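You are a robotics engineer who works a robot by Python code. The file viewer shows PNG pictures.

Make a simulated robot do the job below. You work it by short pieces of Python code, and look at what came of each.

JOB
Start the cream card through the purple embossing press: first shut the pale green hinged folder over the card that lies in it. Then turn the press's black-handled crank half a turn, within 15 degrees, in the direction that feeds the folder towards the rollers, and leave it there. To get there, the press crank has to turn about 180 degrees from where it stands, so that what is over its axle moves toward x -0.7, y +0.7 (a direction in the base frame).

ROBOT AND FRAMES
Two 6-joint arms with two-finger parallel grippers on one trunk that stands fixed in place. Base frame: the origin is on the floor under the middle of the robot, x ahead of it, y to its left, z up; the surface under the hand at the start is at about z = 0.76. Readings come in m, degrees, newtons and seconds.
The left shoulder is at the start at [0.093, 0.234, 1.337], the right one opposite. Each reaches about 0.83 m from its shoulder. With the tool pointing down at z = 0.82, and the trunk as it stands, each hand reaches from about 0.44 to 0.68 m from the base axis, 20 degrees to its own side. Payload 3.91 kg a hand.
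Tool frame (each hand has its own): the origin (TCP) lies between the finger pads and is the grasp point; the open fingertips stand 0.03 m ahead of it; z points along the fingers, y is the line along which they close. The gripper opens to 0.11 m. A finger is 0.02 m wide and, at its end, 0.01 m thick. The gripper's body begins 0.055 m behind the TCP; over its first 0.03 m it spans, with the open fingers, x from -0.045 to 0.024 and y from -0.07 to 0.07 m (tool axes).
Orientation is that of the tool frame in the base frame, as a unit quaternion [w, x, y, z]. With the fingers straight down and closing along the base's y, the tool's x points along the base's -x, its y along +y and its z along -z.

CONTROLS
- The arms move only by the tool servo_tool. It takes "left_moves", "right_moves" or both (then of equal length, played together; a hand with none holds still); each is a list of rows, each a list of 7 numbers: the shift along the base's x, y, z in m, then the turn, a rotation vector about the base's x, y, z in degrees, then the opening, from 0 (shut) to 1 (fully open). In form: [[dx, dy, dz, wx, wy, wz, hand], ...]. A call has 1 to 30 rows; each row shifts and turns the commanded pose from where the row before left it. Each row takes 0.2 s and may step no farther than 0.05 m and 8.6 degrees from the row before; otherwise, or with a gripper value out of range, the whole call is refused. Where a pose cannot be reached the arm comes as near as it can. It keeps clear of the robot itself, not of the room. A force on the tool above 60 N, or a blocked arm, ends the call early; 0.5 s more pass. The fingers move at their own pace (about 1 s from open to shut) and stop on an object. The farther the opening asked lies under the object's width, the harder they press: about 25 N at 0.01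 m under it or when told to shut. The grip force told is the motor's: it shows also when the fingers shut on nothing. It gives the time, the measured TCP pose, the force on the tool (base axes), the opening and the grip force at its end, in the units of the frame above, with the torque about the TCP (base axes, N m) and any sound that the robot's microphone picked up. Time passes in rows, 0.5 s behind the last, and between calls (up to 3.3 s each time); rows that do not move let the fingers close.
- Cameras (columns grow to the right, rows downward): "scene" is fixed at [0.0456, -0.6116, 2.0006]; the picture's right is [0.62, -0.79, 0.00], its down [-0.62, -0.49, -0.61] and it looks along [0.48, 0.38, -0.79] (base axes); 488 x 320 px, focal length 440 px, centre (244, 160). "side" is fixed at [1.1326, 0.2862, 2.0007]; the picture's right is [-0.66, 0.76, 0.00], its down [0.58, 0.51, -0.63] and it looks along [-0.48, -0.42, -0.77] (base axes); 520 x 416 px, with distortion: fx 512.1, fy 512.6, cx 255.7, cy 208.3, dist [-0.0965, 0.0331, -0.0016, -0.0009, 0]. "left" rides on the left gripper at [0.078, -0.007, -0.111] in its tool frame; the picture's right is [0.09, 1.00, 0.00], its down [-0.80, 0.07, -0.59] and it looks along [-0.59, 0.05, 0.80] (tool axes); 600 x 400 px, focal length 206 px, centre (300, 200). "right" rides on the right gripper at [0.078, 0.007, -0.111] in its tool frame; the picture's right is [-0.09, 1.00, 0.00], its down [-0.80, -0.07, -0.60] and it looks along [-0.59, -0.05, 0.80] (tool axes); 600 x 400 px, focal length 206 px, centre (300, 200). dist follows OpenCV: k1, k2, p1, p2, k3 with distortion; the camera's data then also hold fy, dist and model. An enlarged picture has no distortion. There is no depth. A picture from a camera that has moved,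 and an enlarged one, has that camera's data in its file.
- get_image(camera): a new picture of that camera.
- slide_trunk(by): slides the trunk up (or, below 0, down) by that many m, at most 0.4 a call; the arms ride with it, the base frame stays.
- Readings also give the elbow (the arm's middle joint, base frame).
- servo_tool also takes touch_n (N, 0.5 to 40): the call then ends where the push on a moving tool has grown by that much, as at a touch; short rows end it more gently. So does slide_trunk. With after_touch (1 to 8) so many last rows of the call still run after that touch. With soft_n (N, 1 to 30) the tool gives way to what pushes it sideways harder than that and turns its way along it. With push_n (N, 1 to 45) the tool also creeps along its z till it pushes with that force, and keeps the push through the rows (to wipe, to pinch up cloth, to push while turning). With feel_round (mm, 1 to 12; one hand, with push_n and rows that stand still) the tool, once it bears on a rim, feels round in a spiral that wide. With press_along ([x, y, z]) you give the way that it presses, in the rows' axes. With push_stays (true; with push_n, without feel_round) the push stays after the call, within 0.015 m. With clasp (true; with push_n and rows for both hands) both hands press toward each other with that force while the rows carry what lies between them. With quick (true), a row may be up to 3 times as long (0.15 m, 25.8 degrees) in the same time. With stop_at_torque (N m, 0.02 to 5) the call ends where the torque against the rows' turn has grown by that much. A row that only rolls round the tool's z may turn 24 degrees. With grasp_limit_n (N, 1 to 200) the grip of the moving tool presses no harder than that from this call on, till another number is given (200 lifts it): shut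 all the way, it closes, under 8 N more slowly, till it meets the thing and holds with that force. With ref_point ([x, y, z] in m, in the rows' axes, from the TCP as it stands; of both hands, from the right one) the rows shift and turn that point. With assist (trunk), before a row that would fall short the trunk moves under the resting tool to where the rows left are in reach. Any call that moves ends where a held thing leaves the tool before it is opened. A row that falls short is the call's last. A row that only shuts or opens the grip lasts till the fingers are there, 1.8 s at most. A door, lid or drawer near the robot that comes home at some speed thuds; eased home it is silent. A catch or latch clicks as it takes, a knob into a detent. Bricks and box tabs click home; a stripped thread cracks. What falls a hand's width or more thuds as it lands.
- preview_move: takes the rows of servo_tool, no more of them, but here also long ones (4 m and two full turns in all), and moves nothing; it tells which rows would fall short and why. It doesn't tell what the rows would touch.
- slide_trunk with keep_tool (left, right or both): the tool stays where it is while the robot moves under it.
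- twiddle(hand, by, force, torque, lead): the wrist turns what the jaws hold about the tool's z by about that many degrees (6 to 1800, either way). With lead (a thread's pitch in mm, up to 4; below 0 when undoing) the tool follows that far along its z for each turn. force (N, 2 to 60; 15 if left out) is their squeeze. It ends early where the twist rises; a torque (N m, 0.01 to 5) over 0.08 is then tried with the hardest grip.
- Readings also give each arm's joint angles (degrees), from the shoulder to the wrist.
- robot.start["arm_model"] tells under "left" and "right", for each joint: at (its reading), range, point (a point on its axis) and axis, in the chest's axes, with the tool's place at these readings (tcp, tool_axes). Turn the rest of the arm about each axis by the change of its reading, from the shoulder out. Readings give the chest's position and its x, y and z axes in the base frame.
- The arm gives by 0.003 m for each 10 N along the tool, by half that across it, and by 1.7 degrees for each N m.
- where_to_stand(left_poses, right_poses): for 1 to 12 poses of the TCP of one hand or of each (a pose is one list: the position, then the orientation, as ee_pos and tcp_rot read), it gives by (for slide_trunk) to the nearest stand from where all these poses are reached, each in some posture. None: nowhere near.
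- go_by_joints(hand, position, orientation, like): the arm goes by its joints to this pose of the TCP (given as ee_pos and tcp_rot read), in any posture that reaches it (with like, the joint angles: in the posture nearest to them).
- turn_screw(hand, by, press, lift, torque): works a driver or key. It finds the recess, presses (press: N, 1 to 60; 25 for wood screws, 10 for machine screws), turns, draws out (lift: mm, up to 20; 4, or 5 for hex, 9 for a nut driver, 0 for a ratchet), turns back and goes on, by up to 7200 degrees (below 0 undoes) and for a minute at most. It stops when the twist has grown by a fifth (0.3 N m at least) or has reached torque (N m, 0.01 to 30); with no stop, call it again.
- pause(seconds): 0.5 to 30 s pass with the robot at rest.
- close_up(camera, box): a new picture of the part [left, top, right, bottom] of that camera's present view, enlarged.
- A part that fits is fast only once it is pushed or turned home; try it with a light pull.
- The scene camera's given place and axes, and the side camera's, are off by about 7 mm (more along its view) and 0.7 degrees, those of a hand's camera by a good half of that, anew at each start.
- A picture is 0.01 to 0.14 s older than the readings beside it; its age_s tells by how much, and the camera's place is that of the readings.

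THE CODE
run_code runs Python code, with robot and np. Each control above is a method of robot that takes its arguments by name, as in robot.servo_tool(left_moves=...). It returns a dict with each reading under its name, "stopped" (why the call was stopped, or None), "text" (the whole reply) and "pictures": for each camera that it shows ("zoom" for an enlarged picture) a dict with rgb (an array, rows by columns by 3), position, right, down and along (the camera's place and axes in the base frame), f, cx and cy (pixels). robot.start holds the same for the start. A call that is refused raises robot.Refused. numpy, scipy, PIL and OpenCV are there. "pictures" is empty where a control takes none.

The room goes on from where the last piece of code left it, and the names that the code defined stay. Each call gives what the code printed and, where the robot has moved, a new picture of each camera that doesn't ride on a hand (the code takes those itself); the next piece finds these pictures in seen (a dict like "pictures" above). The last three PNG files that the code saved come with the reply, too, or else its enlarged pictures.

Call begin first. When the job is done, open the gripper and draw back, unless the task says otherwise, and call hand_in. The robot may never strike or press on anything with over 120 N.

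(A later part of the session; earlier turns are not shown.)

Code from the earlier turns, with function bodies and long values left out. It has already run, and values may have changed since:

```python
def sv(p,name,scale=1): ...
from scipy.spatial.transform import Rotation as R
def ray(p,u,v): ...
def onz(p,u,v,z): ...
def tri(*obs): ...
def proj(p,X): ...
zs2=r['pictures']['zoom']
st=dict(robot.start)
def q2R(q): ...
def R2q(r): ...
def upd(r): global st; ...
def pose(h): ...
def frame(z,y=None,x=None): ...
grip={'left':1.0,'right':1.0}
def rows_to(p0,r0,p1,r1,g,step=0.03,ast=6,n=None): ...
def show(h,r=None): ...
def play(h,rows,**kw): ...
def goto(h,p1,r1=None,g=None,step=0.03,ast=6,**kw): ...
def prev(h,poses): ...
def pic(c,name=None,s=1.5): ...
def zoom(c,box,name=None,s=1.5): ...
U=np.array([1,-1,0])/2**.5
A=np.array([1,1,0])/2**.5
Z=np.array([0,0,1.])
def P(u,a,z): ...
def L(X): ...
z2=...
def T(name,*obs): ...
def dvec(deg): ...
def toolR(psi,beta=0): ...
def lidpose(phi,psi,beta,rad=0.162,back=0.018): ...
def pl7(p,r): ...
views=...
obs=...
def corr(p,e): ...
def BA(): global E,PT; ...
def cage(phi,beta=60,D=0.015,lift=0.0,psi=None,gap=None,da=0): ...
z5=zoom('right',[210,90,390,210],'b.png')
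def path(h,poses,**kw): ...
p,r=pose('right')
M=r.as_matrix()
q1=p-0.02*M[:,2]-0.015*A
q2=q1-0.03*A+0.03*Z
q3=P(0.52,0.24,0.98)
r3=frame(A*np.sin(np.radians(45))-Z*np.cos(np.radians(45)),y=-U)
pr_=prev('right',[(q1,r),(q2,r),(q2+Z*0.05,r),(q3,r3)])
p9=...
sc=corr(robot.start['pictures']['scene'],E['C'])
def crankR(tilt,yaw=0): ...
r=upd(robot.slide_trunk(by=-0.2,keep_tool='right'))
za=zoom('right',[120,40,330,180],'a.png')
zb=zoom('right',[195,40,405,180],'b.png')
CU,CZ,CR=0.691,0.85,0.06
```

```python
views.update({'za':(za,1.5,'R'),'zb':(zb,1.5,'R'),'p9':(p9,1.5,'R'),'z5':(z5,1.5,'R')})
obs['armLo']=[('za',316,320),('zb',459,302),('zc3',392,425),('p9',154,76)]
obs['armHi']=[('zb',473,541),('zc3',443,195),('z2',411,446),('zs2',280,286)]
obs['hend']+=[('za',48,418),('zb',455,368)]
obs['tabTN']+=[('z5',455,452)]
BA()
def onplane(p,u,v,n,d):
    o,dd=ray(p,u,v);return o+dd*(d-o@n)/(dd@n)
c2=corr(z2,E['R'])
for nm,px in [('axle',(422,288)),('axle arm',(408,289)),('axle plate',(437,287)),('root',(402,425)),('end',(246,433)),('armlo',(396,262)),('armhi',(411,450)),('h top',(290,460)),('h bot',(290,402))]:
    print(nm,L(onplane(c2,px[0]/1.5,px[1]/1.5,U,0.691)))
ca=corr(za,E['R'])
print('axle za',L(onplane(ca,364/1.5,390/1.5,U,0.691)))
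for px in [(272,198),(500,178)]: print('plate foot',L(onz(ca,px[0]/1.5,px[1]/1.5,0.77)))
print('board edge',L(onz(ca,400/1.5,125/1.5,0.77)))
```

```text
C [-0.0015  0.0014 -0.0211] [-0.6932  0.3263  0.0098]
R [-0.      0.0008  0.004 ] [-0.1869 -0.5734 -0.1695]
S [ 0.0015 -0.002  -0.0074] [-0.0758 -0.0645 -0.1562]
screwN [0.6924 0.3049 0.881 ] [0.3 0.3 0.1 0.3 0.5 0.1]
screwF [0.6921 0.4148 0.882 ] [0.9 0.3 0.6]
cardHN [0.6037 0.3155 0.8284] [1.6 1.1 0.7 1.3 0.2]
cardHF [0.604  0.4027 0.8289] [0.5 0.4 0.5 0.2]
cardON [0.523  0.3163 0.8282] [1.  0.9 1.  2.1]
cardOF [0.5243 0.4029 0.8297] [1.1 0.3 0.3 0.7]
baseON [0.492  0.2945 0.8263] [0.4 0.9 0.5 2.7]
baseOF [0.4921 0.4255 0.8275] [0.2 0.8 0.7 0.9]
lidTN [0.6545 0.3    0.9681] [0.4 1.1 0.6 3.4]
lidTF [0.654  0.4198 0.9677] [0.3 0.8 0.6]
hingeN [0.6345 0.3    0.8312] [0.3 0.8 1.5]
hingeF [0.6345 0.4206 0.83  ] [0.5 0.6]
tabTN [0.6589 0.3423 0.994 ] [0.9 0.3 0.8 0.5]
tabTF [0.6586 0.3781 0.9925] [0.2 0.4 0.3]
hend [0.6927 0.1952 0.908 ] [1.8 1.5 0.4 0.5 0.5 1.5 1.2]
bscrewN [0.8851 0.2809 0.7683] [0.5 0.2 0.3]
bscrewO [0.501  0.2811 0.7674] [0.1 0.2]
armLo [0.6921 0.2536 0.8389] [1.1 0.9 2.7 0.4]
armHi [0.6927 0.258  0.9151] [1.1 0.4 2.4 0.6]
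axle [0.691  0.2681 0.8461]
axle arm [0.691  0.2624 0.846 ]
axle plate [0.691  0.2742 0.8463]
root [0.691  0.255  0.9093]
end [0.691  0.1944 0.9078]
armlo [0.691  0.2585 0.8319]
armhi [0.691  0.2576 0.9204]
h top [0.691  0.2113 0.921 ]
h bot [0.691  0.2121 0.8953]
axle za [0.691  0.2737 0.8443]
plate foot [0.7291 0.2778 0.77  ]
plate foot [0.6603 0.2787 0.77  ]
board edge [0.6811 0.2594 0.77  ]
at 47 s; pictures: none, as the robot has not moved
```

```python
X,e=tri((corr(zs2,E['S']),286/1.5,88/1.5),(c2,42/1.5,230/1.5));print('punch corner',L(X),e)
CU,CZ,CR=0.692,0.847,0.061
TILT=30
def crank(th,du=0,dz=0):
    t=np.radians(th)
    return P(CU-CR*np.sin(t)+du,0.212,CZ+CR*np.cos(t)+0.017+dz),crankR(TILT)
for th in [0,90,180]:
    p,r=crank(th);M=r.as_matrix();print(th,L(p),'cam',L(p+M@np.array([0.078,0.007,-0.111])),'tip',L(p+M@np.array([0.01,0,0.03])))
p,r=crank(0)
goto('right',p+Z*0.05,r,g=0.05/0.11)
goto('right',p,r,step=0.008,touch_n=3)
goto('right',p,r)
zg=zoom('right',[210,70,390,190],'a.png');zsg=zoom('side',[160,205,250,277],'b.png')
```

```text
punch corner [0.7018 0.099  0.7871] [0.0005, 0.0005]
0 [0.692 0.212 0.925] cam [0.685  0.089  0.9821] tip [0.692  0.2183 0.894 ]
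90 [0.631 0.212 0.864] cam [0.624  0.089  0.9211] tip [0.631  0.2183 0.833 ]
180 [0.692 0.212 0.803] cam [0.685  0.089  0.8601] tip [0.692  0.2183 0.772 ]
right p [ 0.6393 -0.3391  0.9734] z [ 0.3486  0.35   -0.8695] y [-0.7086  0.7056 -0.0001] F [-0.2, -0.2, 0.3] T [0.0, 0.03, 0.0] w 0.0498 gf 0.1 J [36.5, 34.2, 0.0, 81.0, 53.1, -94.1, -35.6] elb [0.3016, -0.4124, 1.0199] stop None
right p [ 0.638 -0.339  0.924] z [ 0.3536  0.3522 -0.8666] y [-0.7087  0.7055 -0.0025] F [-0.2, -0.1, 0.0] T [-0.03, 0.05, 0.03] w 0.0498 gf 0.1 J [33.2, 31.8, 0.0, 77.5, 51.1, -88.5, -40.0] elb [0.2873, -0.4041, 1.0028] stop None
right p [ 0.6399 -0.3406  0.9251] z [ 0.35    0.3582 -0.8656] y [-0.7031  0.711   0.0099] F [-0.1, -0.9, -0.8] T [0.03, 0.02, -0.03] w 0.0498 gf 0.1 J [33.5, 32.0, 0.0, 76.8, 51.5, -88.5, -39.6] elb [0.2898, -0.4031, 1.0035] stop None
at 52 s; pictures: scene, side, a.png, b.png
```

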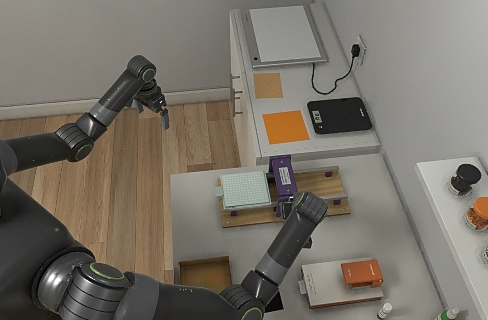

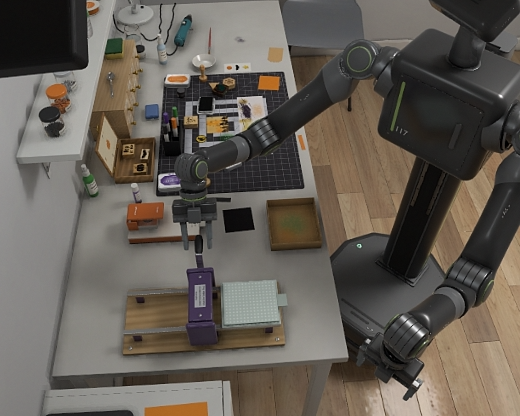

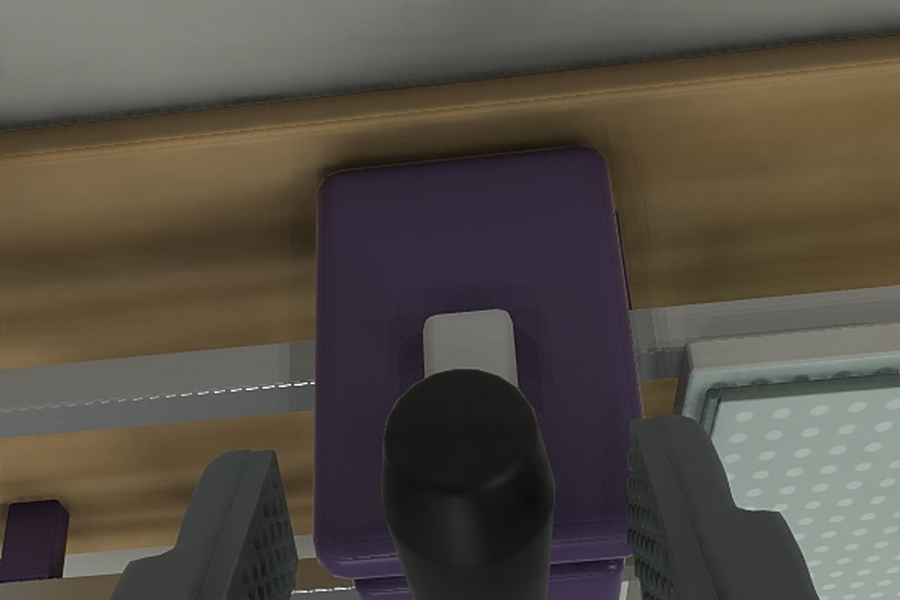

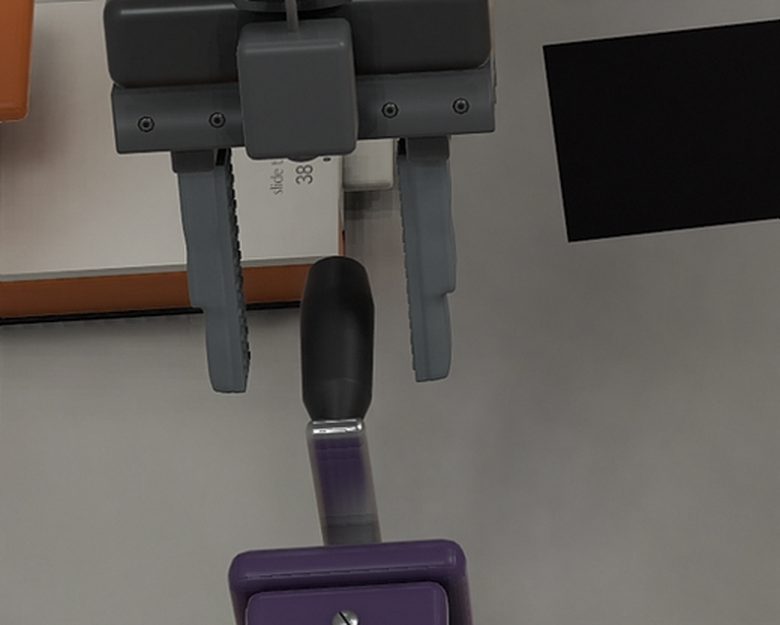

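```python
def info(r): print([l for l in r['text'].split('\n') if not l.startswith(('left_','right_','chest','trunk','right joints'))])
d=-0.001*U-0.002*Z
r=upd(robot.servo_tool(right_moves=[[*map(float,d),0,0,0,0.05/0.11]]));show('right')
r=upd(robot.servo_tool(right_moves=[[0,0,0,0,0,0,0.0]]+[[0,0,0,0,0,0,0.0]]*3,grasp_limit_n=20));show('right');info(r);grip['right']=0
G0=L(pose('right')[0]);print('grip at',G0)
TH=0
def turn(th1,step=5,**kw):
    global TH
    n=int(round(abs(th1-TH)/step));ths=np.linspace(TH,th1,n+1)
    ps=[crank(t)[0] for t in ths]
    rows=[[*map(float,b-a),0,0,0,0.0] for a,b in zip(ps[:-1],ps[1:])]
    r=upd(robot.servo_tool(right_moves=rows,**kw))
    g=L(pose('right')[0]);du=g[0]-G0[0];dz=g[2]-G0[2]+CR
    ang=np.degrees(np.arctan2(-du,dz))%360
    F=L(np.array(st['right_force']));t=np.radians(ang)
    print('angle',round(ang,1),'rad',round(np.hypot(du,dz),4),'uaz',g,'F uaz',F,'Ftan',round(-F[0]*np.cos(t)-F[2]*np.sin(t),1),'Frad',round(-F[0]*np.sin(t)+F[2]*np.cos(t),1),'T',L(np.array(st['right_wrist_torque'])),'w',st['right_gripper_width'],'gf',st['right_grasp_force'],'stop',r['stopped']);info(r)
    TH=th1 if not r['stopped'] else ang
    return r
if 0.015<st['right_gripper_width']<0.03:
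    r=turn(15,step=3,touch_n=20)
    if not r['stopped']: r=turn(30,step=3,touch_n=20)
zg=zoom('right',[210,70,390,190],'a.png');zsg=zoom('side',[160,215,310,335],'b.png')
```

```text
right p [ 0.6396 -0.3394  0.9237] z [ 0.35    0.3582 -0.8656] y [-0.7031  0.711   0.0099] F [0.4, 0.0, 0.5] T [0.0, 0.0, 0.02] w 0.0498 gf 0.0 J [33.4, 31.8, 0.0, 76.8, 51.3, -88.4, -39.7] elb [0.2913, -0.399, 1.0018] stop None
right p [ 0.638  -0.3392  0.9235] z [ 0.3487  0.3562 -0.8669] y [-0.7042  0.71    0.0084] F [-3.5, 2.1, -0.9] T [0.02, -0.02, 0.0] w 0.0223 gf 19.7 J [33.3, 31.7, 0.0, 77.0, 51.2, -88.5, -39.6] elb [0.2913, -0.399, 1.0018] stop None
['clock: 54.3']
grip at [0.691  0.2113 0.9235]
angle 11.6 rad 0.0624 uaz [0.6785 0.2119 0.9236] F uaz [ 5.4447 -0.3536  2.4   ] Ftan -5.8 Frad 1.3 T [-0.0283 -0.3818  0.01  ] w 0.0226 gf 19.6 stop None
['clock: 55.7']
angle 28.3 rad 0.0621 uaz [0.6616 0.2121 0.9172] F uaz [ 3.5355 -2.5456  1.9   ] Ftan -4.0 Frad -0.0 T [-0.0071 -0.1768  0.02  ] w 0.0225 gf 19.2 stop None
['clock: 57.1']
at 57 s; pictures: scene, side, a.png, b.png
```

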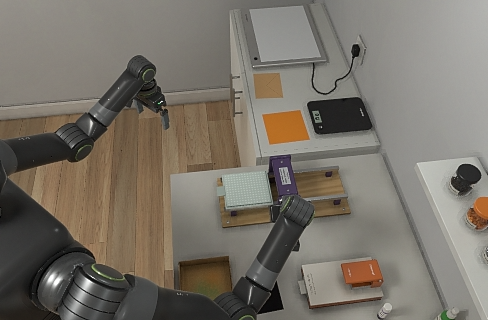

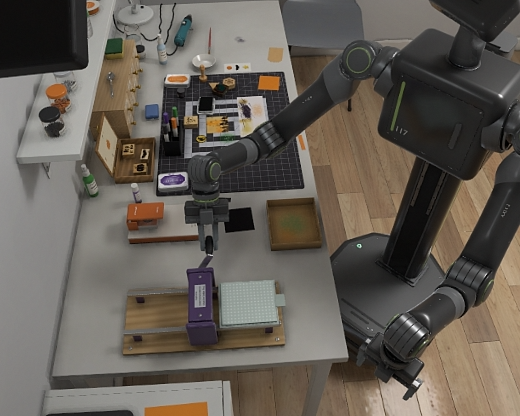

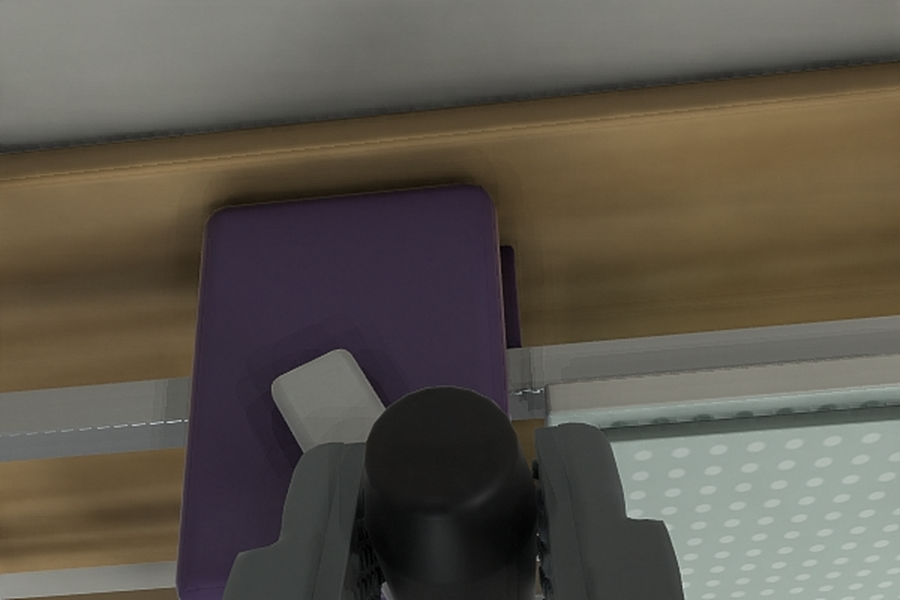

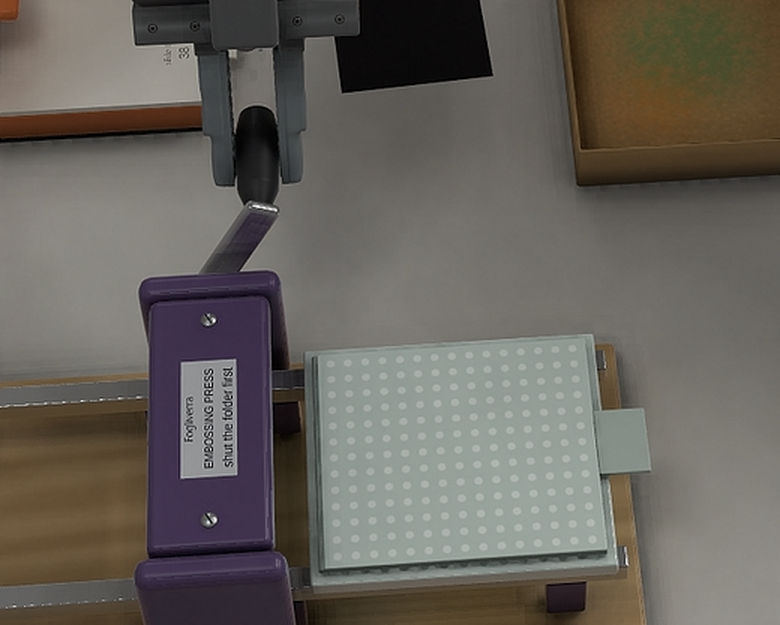

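```python
r=turn(60,step=3,touch_n=20)
if not r['stopped']: r=turn(90,step=3,touch_n=20)
zg=zoom('right',[210,70,390,190],'a.png');zsg=zoom('side',[160,215,310,335],'b.png')
```

```text
angle 57.6 rad 0.0606 uaz [0.6399 0.2122 0.895 ] F uaz [3.5355 0.5657 2.1   ] Ftan -3.7 Frad -1.9 T [-0.0071 -0.2616 -0.04  ] w 0.0225 gf 19.7 stop None
['clock: 59.5']
angle 88.2 rad 0.0628 uaz [0.6282 0.2118 0.8645] F uaz [-2.5456 -2.2627  4.1   ] Ftan -4.0 Frad 2.7 T [ 0.0071 -0.1202  0.02  ] w 0.0225 gf 19.6 stop None
['clock: 61.9']
at 62 s; pictures: scene, side, a.png, b.png
```

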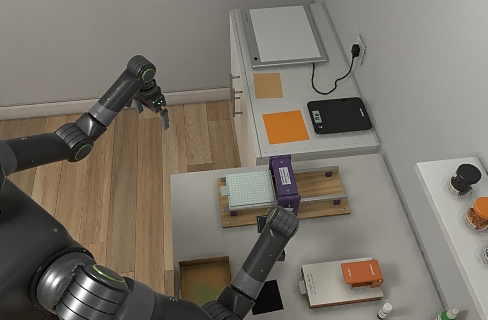

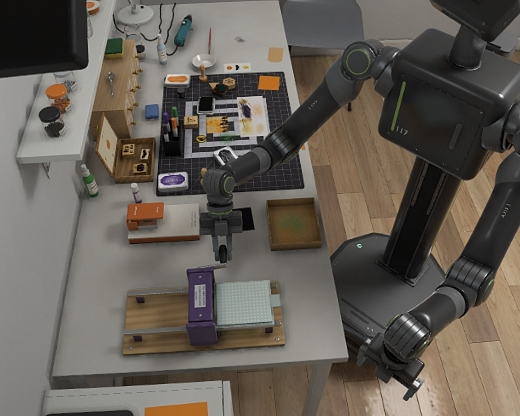

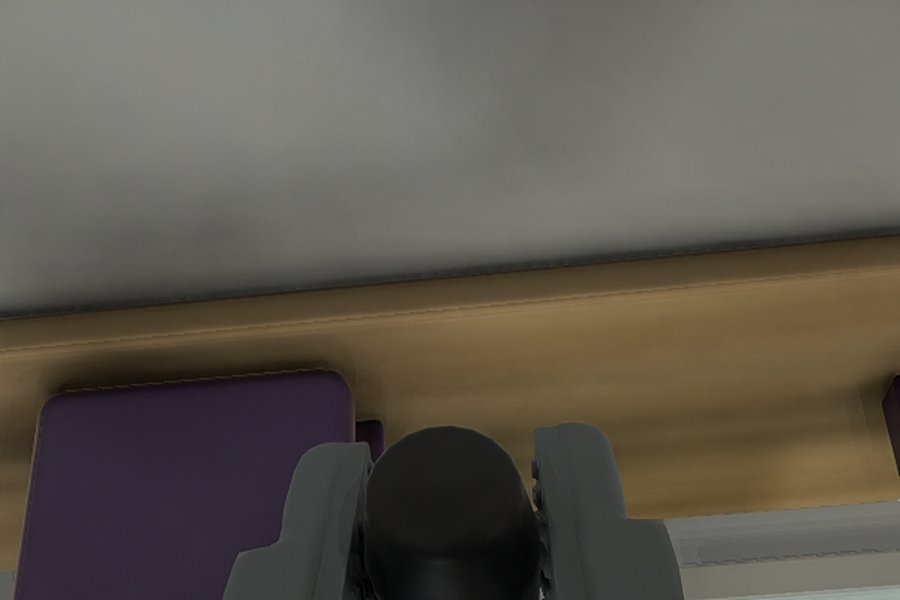

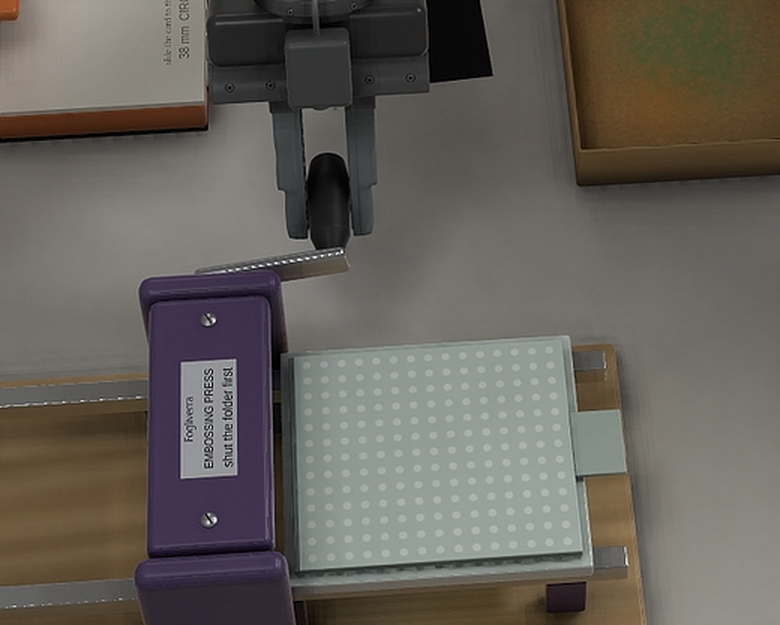

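```python
r=turn(120,step=3,touch_n=20)
if not r['stopped']: r=turn(150,step=3,touch_n=20)
zg=zoom('right',[180,70,420,230],'a.png');zsg=zoom('side',[160,215,310,335],'b.png')
```

```text
angle 118.1 rad 0.0677 uaz [0.6313 0.2118 0.8306] F uaz [-15.6978  -3.677    0.6   ] Ftan -7.9 Frad 13.6 T [ 0.0495 -0.1485  0.04  ] w 0.0226 gf 20.4 stop None
['clock: 64.3']
angle 149.2 rad 0.0725 uaz [0.6539 0.2123 0.8002] F uaz [-14.0714  -0.3536  -9.    ] Ftan -7.5 Frad 14.9 T [ 0.     -0.0566 -0.02  ] w 0.0226 gf 19.7 stop None
['clock: 66.8']
at 67 s; pictures: scene, side, a.png, b.png
```

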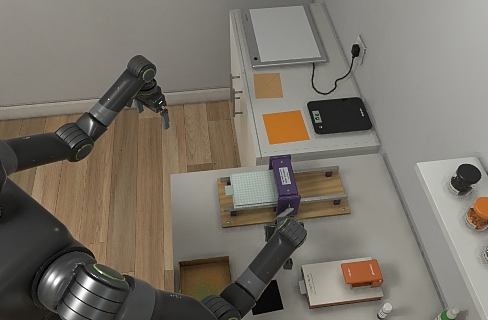

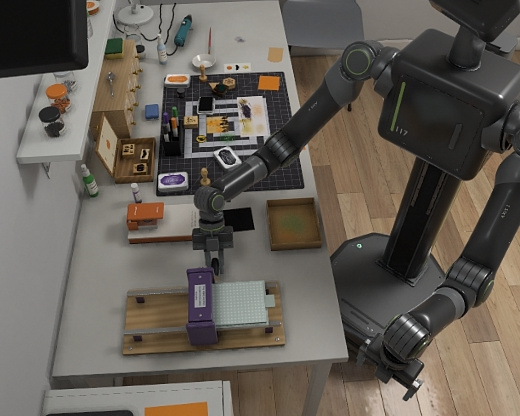

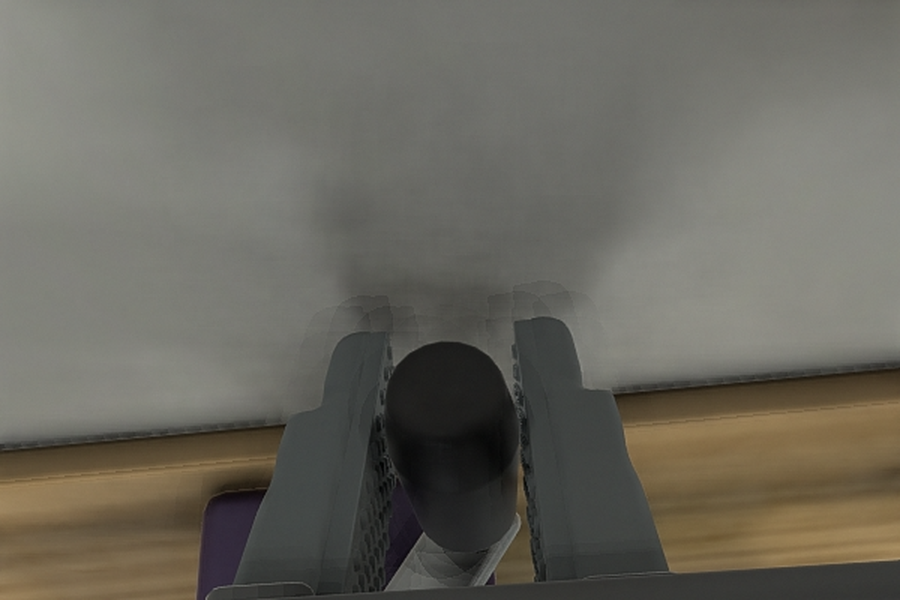

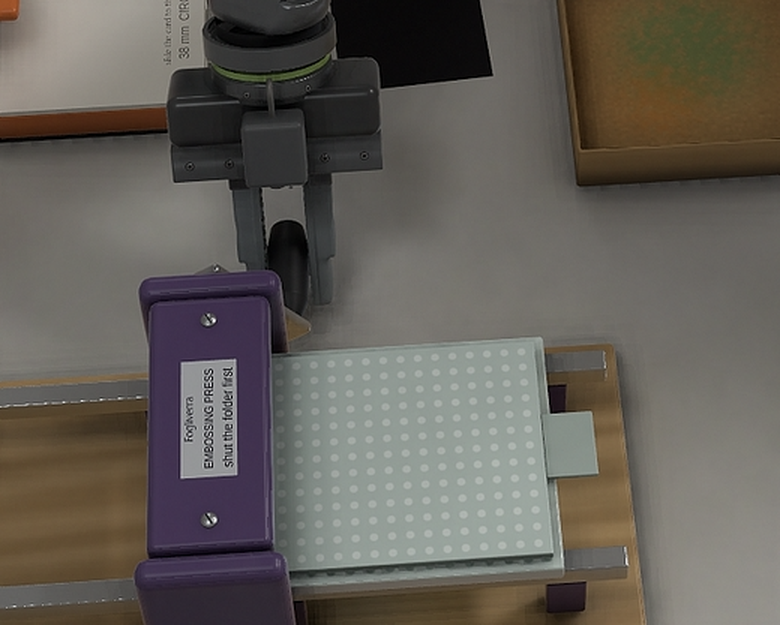

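```python
r=upd(robot.servo_tool(right_moves=[[0,0,0,0,0,0,0.045/0.11]]*4));grip['right']=0.045/0.11;show('right');info(r);print(L(pose('right')[0]))
zh=zoom('right',[180,70,420,230],'a.png');zsg=zoom('side',[160,215,310,335],'b.png')
```

```text
right p [ 0.6121 -0.3135  0.8012] z [ 0.3508  0.3565 -0.8659] y [-0.7028  0.7113  0.0082] F [0.6, -0.2, 0.9] T [-0.01, 0.0, 0.0] w 0.0446 gf 0.0 J [24.9, 23.7, 0.0, 70.8, 45.2, -75.7, -47.8] elb [0.2531, -0.365, 0.9551] stop None
['clock: 69.2']
[0.6545 0.2111 0.8012]
at 69 s; pictures: scene, side, a.png, b.png
```

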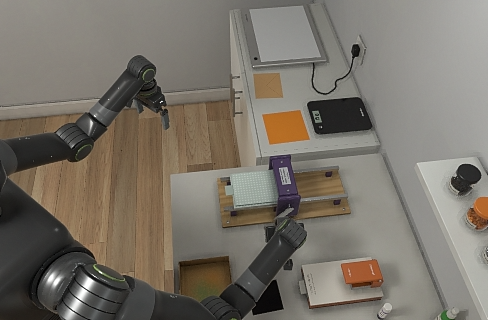

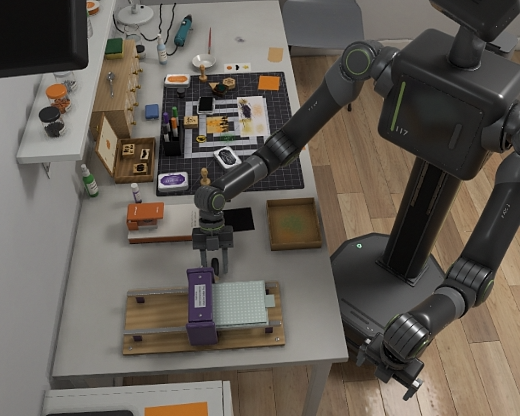

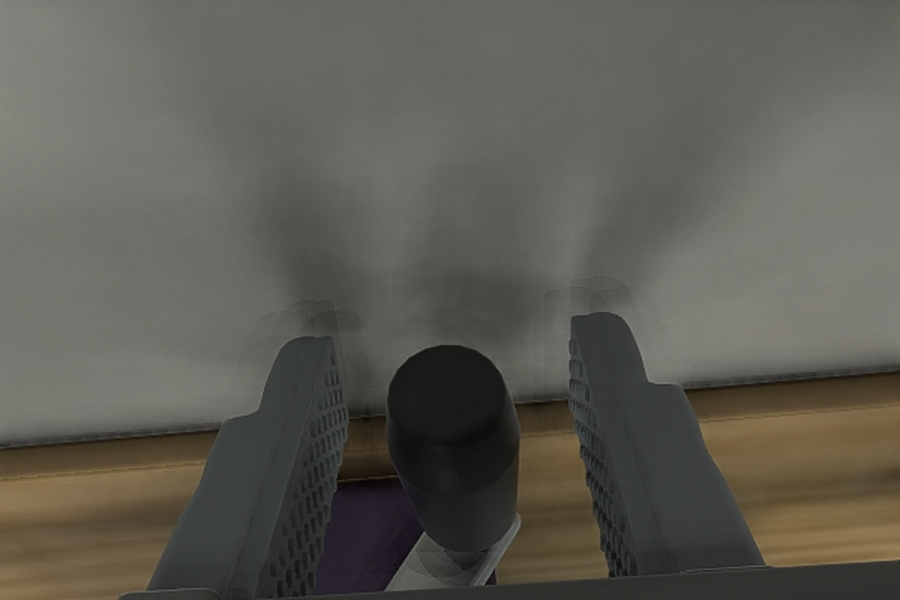

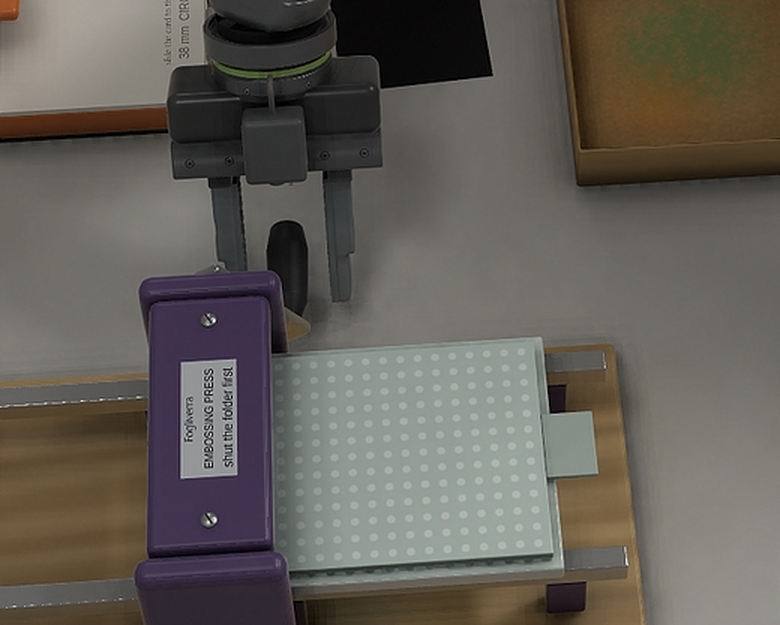

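```python
def ang(X): return round(float(np.degrees(np.arctan2(-(X[0]-CU),X[2]-CZ))%360),1),round(float(np.hypot(X[0]-CU,X[2]-CZ)),4)
ch=corr(zh,E['R'])
X=L(onplane(ch,446/1.5,393/1.5,A,0.195));print(X,ang(X))
X,e=tri((ch,446/1.5,393/1.5),(corr(zsg,E['S']),286/1.5,229/1.5));print(L(X),e,ang(L(X)))
r=upd(robot.servo_tool(right_moves=[[0,0,0.007,0,0,0,0.045/0.11]]*2));show('right');print(L(pose('right')[0]))
zi=zoom('right',[180,70,420,230],'a.png')
```

```text
[0.6567 0.195  0.7974] (144.6, 0.0609)
[0.6569 0.197  0.7963] [0.0001, 0.0001] (145.4, 0.0617)
right p [ 0.6192 -0.3169  0.8231] z [ 0.3508  0.3565 -0.8659] y [-0.7028  0.7113  0.0082] F [-0.3, -0.5, -0.4] T [0.0, -0.01, -0.03] w 0.0446 gf 0.1 J [26.2, 25.1, 0.0, 72.5, 46.0, -78.3, -46.0] elb [0.2586, -0.3727, 0.9594] stop None
[0.6619 0.2138 0.8231]
at 70 s; pictures: scene, side, a.png
```

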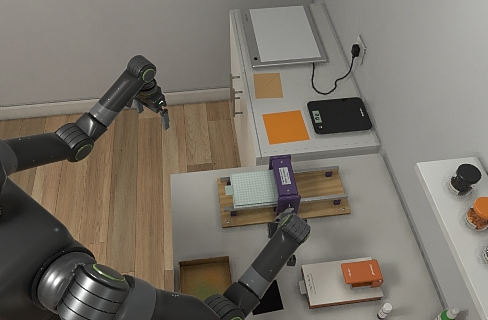

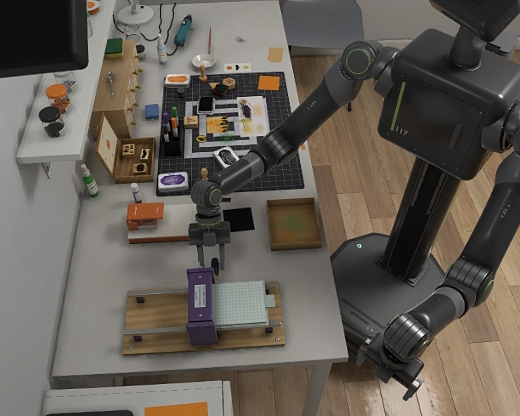

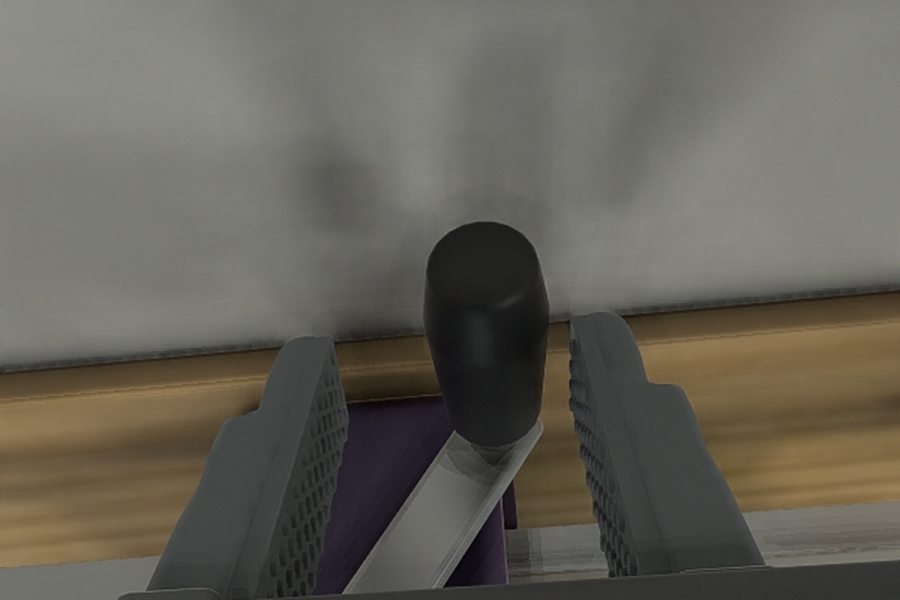

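```python
ci=corr(zi,E['R'])
X=L(onplane(ci,484/1.5,262/1.5,A,0.195));print(X,ang(X))
tgt=P(0.6560,0.2125,0.812);d=(tgt-pose('right')[0])/2
r=upd(robot.servo_tool(right_moves=[[*map(float,d),0,0,0,0.045/0.11]]*2));print(L(pose('right')[0]))
r=upd(robot.servo_tool(right_moves=[[0,0,0,0,0,0,0.0]]*4,grasp_limit_n=20));show('right');info(r);grip['right']=0
g=L(pose('right')[0]);print('grip at',g)
TH=145;t=np.radians(TH);G0=np.array([g[0]+CR*np.sin(t),g[1],g[2]-CR*np.cos(t)+CR])
if 0.015<st['right_gripper_width']<0.03:
    r=turn(166,step=3,touch_n=20)
zj=zoom('right',[180,70,420,230],'a.png');zsg=zoom('side',[160,215,310,335],'b.png')
```

```text
[0.6559 0.195  0.796 ] (144.7, 0.0624)
[0.6554 0.2115 0.8133]
right p [ 0.6126 -0.3138  0.8109] z [ 0.3544  0.3521 -0.8663] y [-0.7029  0.7113  0.0016] F [-2.2, -0.5, 0.2] T [-0.02, -0.02, -0.03] w 0.0223 gf 19.7 J [25.1, 24.2, 0.0, 72.7, 45.0, -77.3, -46.5] elb [0.2522, -0.3686, 0.9566] stop None
['clock: 72.6']
grip at [0.6551 0.2113 0.8109]
angle 164.0 rad 0.0601 uaz [0.6734 0.2127 0.8031] F uaz [-5.2326  0.1414  0.    ] Ftan -5.0 Frad 1.4 T [-0.0283 -0.1273  0.01  ] w 0.0224 gf 19.9 stop None
['clock: 74.5']
at 75 s; pictures: scene, side, a.png, b.png
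```

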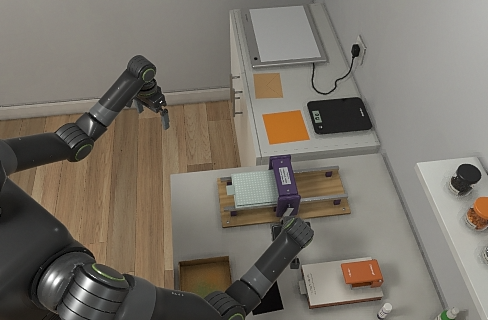

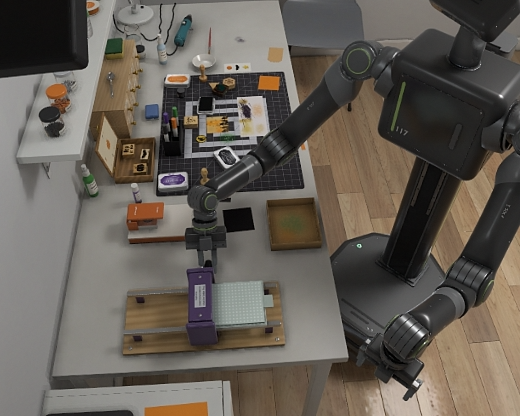

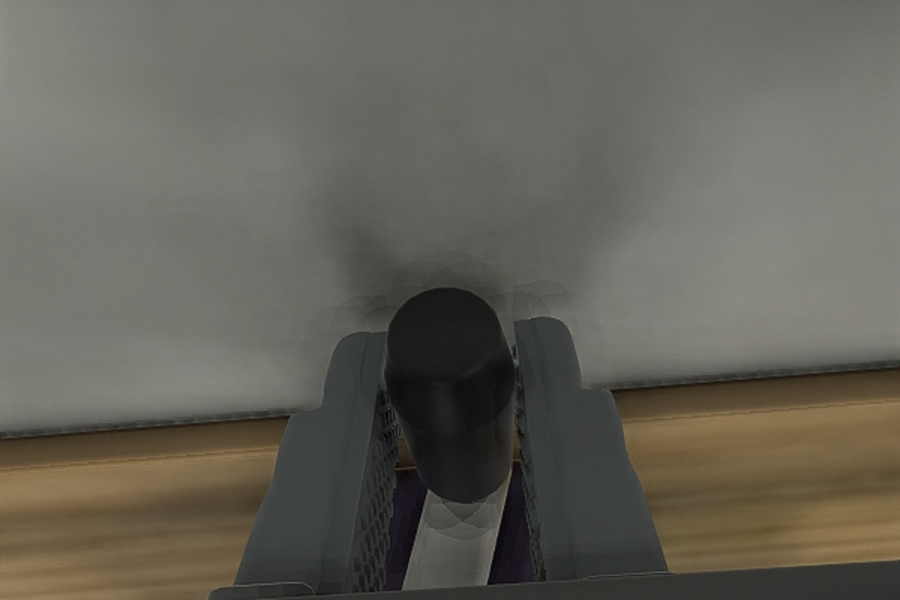

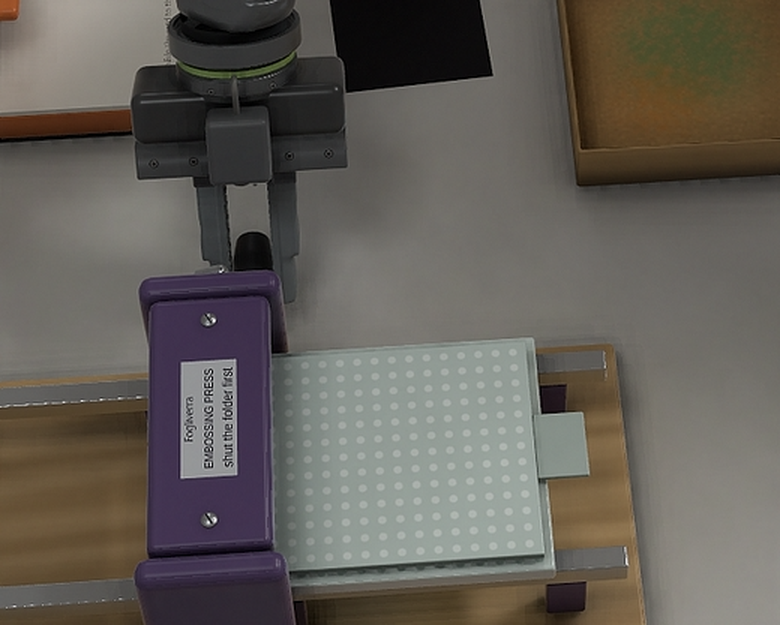

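```python
r=turn(183,step=2.5,touch_n=15)
r=upd(robot.servo_tool(right_moves=[[0,0,0,0,0,0,0.05/0.11]]*4));grip['right']=0.05/0.11;show('right');info(r);print(L(pose('right')[0]))
r=upd(robot.servo_tool(right_moves=[[*map(float,Z*0.01-A*0.004),0,0,0,0.05/0.11]]*4,touch_n=5));show('right');info(r);print(L(pose('right')[0]))
zk=zoom('right',[180,30,420,190],'a.png');zsg=zoom('side',[160,215,310,335],'b.png')
```

```text
angle 181.2 rad 0.0598 uaz [0.6913 0.2114 0.8011] F uaz [-5.2326 -0.5657  0.8   ] Ftan -5.2 Frad -0.9 T [-0.0141 -0.1414  0.    ] w 0.0224 gf 20.1 stop None
['clock: 76.3']
right p [ 0.6378 -0.339   0.7999] z [ 0.3533  0.3545 -0.8658] y [-0.7051  0.7092  0.0027] F [0.5, -0.1, -0.4] T [-0.01, 0.03, -0.02] w 0.0497 gf 0.1 J [30.1, 25.7, 0.0, 60.4, 47.8, -73.2, -53.1] elb [0.2812, -0.3745, 0.9736] stop None
['clock: 78.1']
[0.6907 0.2113 0.7999]
right p [ 0.6275 -0.3509  0.8417] z [ 0.3537  0.3543 -0.8657] y [-0.7038  0.7104  0.0032] F [-0.1, 0.1, -0.5] T [-0.02, -0.02, -0.02] w 0.0497 gf 0.0 J [28.5, 29.4, 0.0, 69.4, 50.1, -79.0, -48.2] elb [0.2665, -0.3918, 0.9795] stop None
['clock: 80.2']
[0.6918 0.1956 0.8417]
at 80 s; pictures: scene, side, a.png, b.png
```

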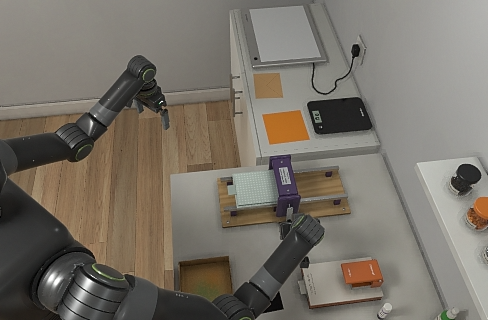

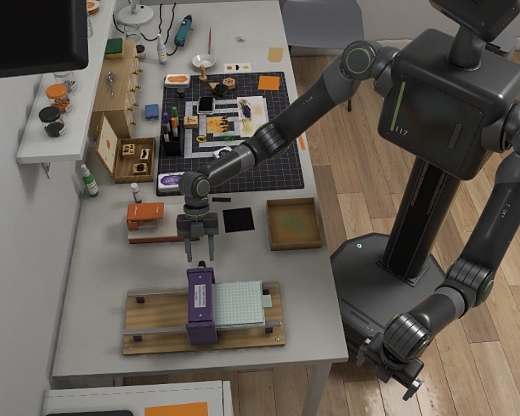

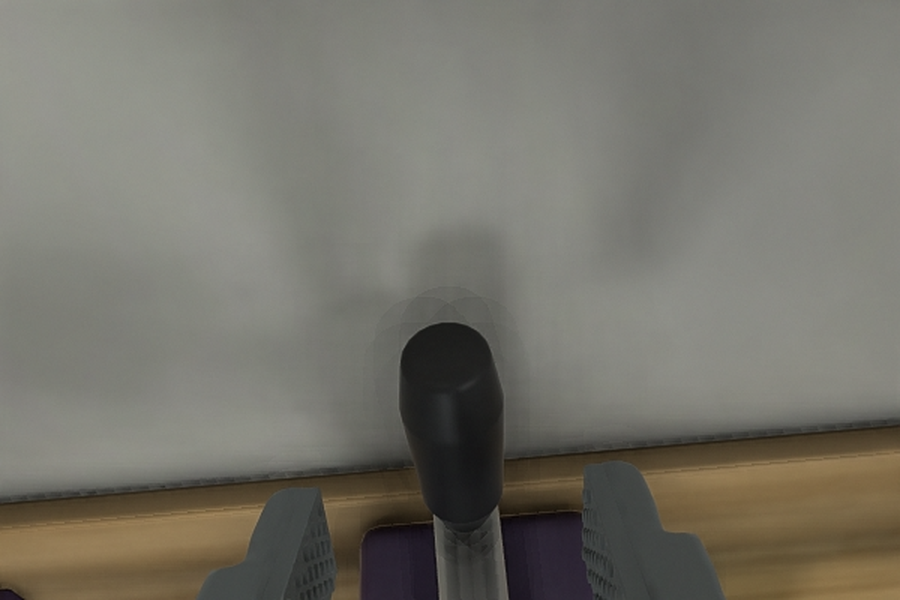

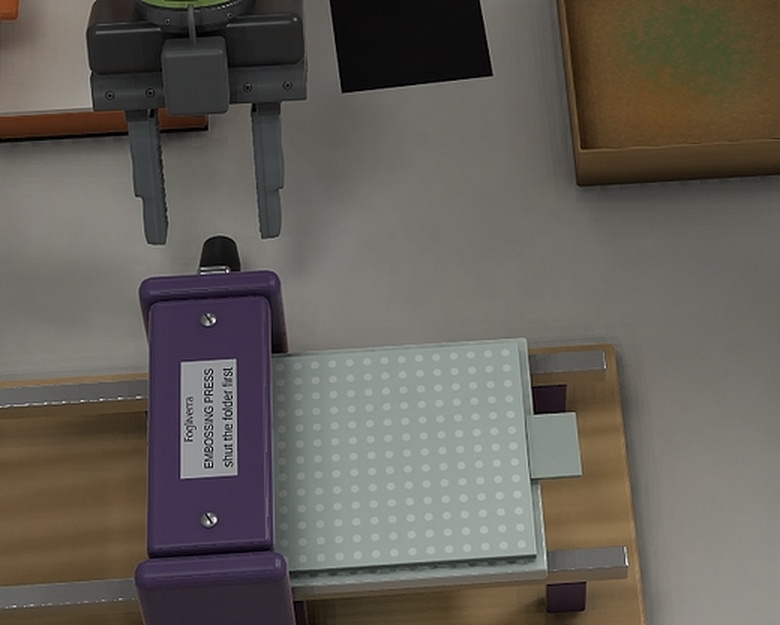

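```python
X=L(onplane(corr(zk,E['R']),447/1.5,355/1.5,A,0.195));print('final',X,ang(X),'start',ang(L(PT['hend'])))
goto('right',P(0.69,0.17,0.98),crankR(35),g=1.0)
zl=zoom('right',[195,40,405,180],'a.png')
goto('right',P(0.60,0.04,1.05),crankR(35))
r=upd(robot.pause(seconds=3));info(r)
zm=zoom('scene',[200,135,360,240],'b.png',2)
pf=pic('right');zn=zoom('right',[170,40,380,180],'c.png')
for th in [165,180,195]:
    t=np.radians(th);H=P(CU-CR*np.sin(t),0.195,CZ+CR*np.cos(t));print(th,proj(corr(zl,E['R']),H)*1.5,proj(corr(zn,E['R']),H)*1.5)
```

```text
final [0.6944 0.195  0.786 ] (182.3, 0.061) start (359.3, 0.061)
right p [ 0.6092 -0.3696  0.9819] z [ 0.4092  0.4071 -0.8166] y [-0.7073  0.7069 -0.002 ] F [0.7, -0.4, -0.1] T [0.02, -0.01, 0.05] w 0.11 gf 0.0 J [29.6, 42.3, 0.0, 86.8, 64.4, -87.6, -35.0] elb [0.2583, -0.4568, 1.0255] stop None
right p [ 0.4519 -0.3943  1.0499] z [ 0.4035  0.4024 -0.8217] y [-0.7066  0.7077 -0.0004] F [0.6, 0.1, 1.2] T [0.01, 0.0, -0.02] w 0.11 gf 0.2 J [0.8, 83.0, 0.0, 116.7, 95.7, -60.9, -20.9] elb [0.1006, -0.5832, 1.1927] stop None
['clock: 87.2']
165 [501.9635 -51.2691] [383.8714 211.0219]
180 [437.7769 -49.3504] [346.9391 211.0664]
195 [374.8337 -35.9442] [309.8928 218.7716]
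at 87 s; pictures: scene, side, a.png, b.png, c.png
```

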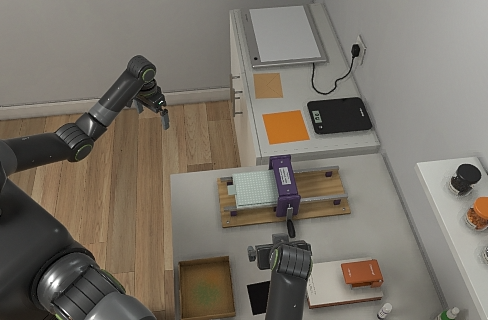

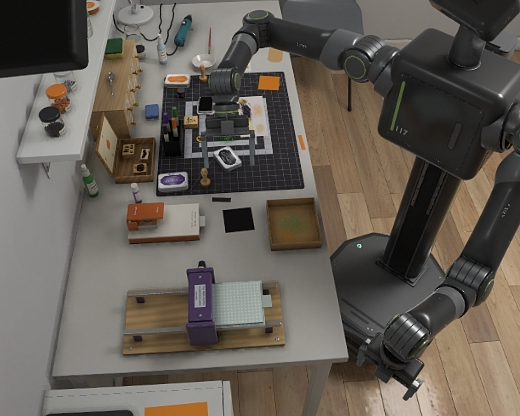

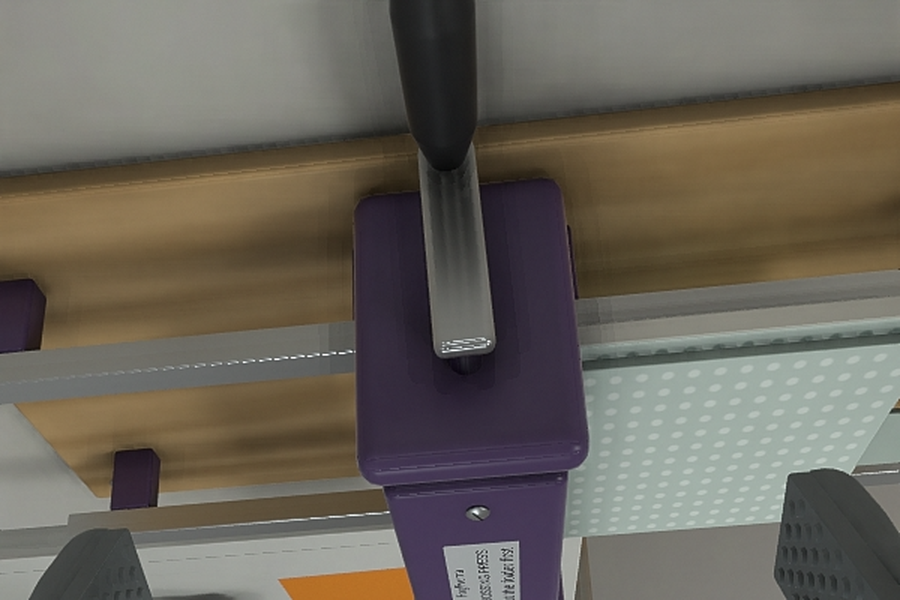

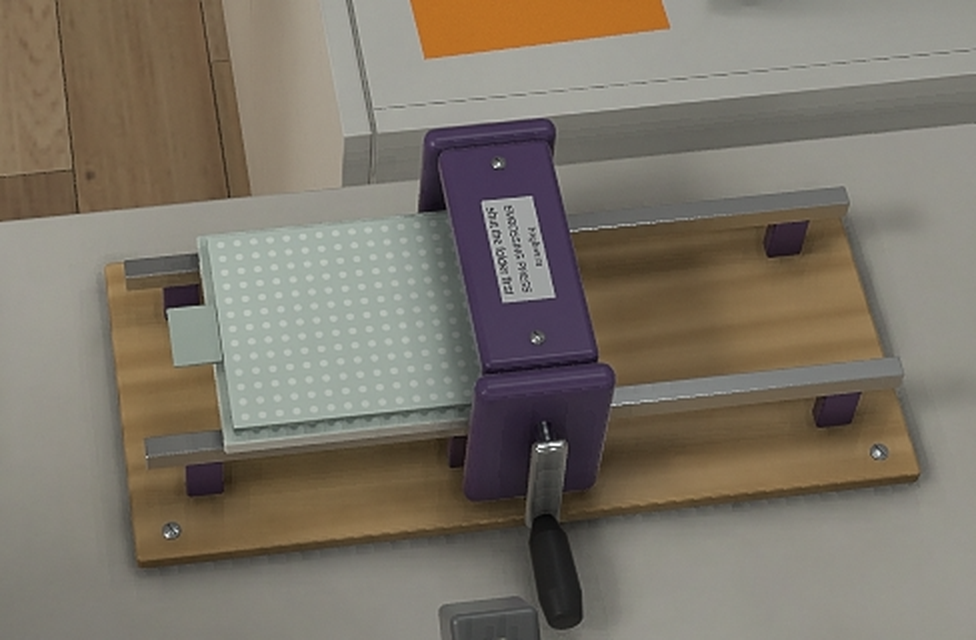

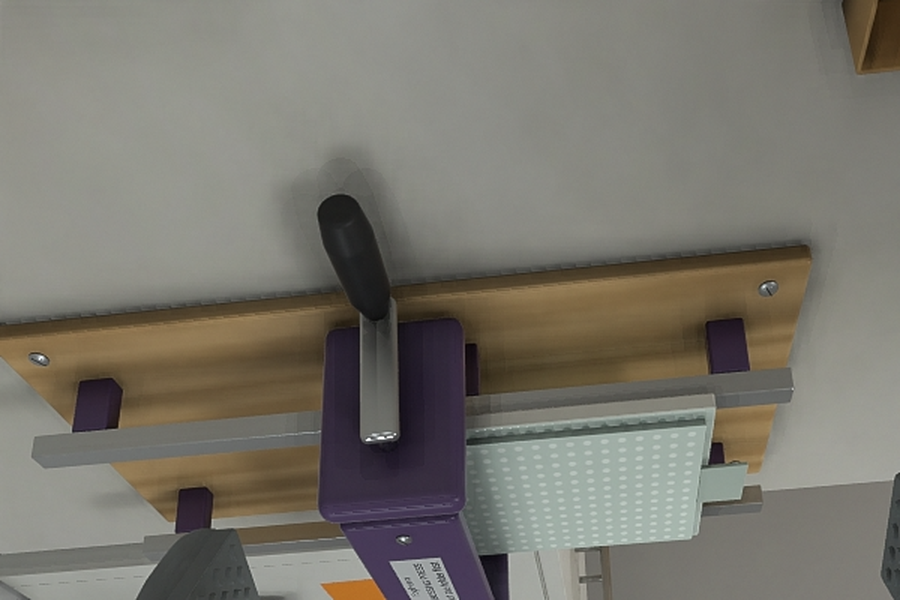

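Request:
hand_in()

```text
Handed in.
```

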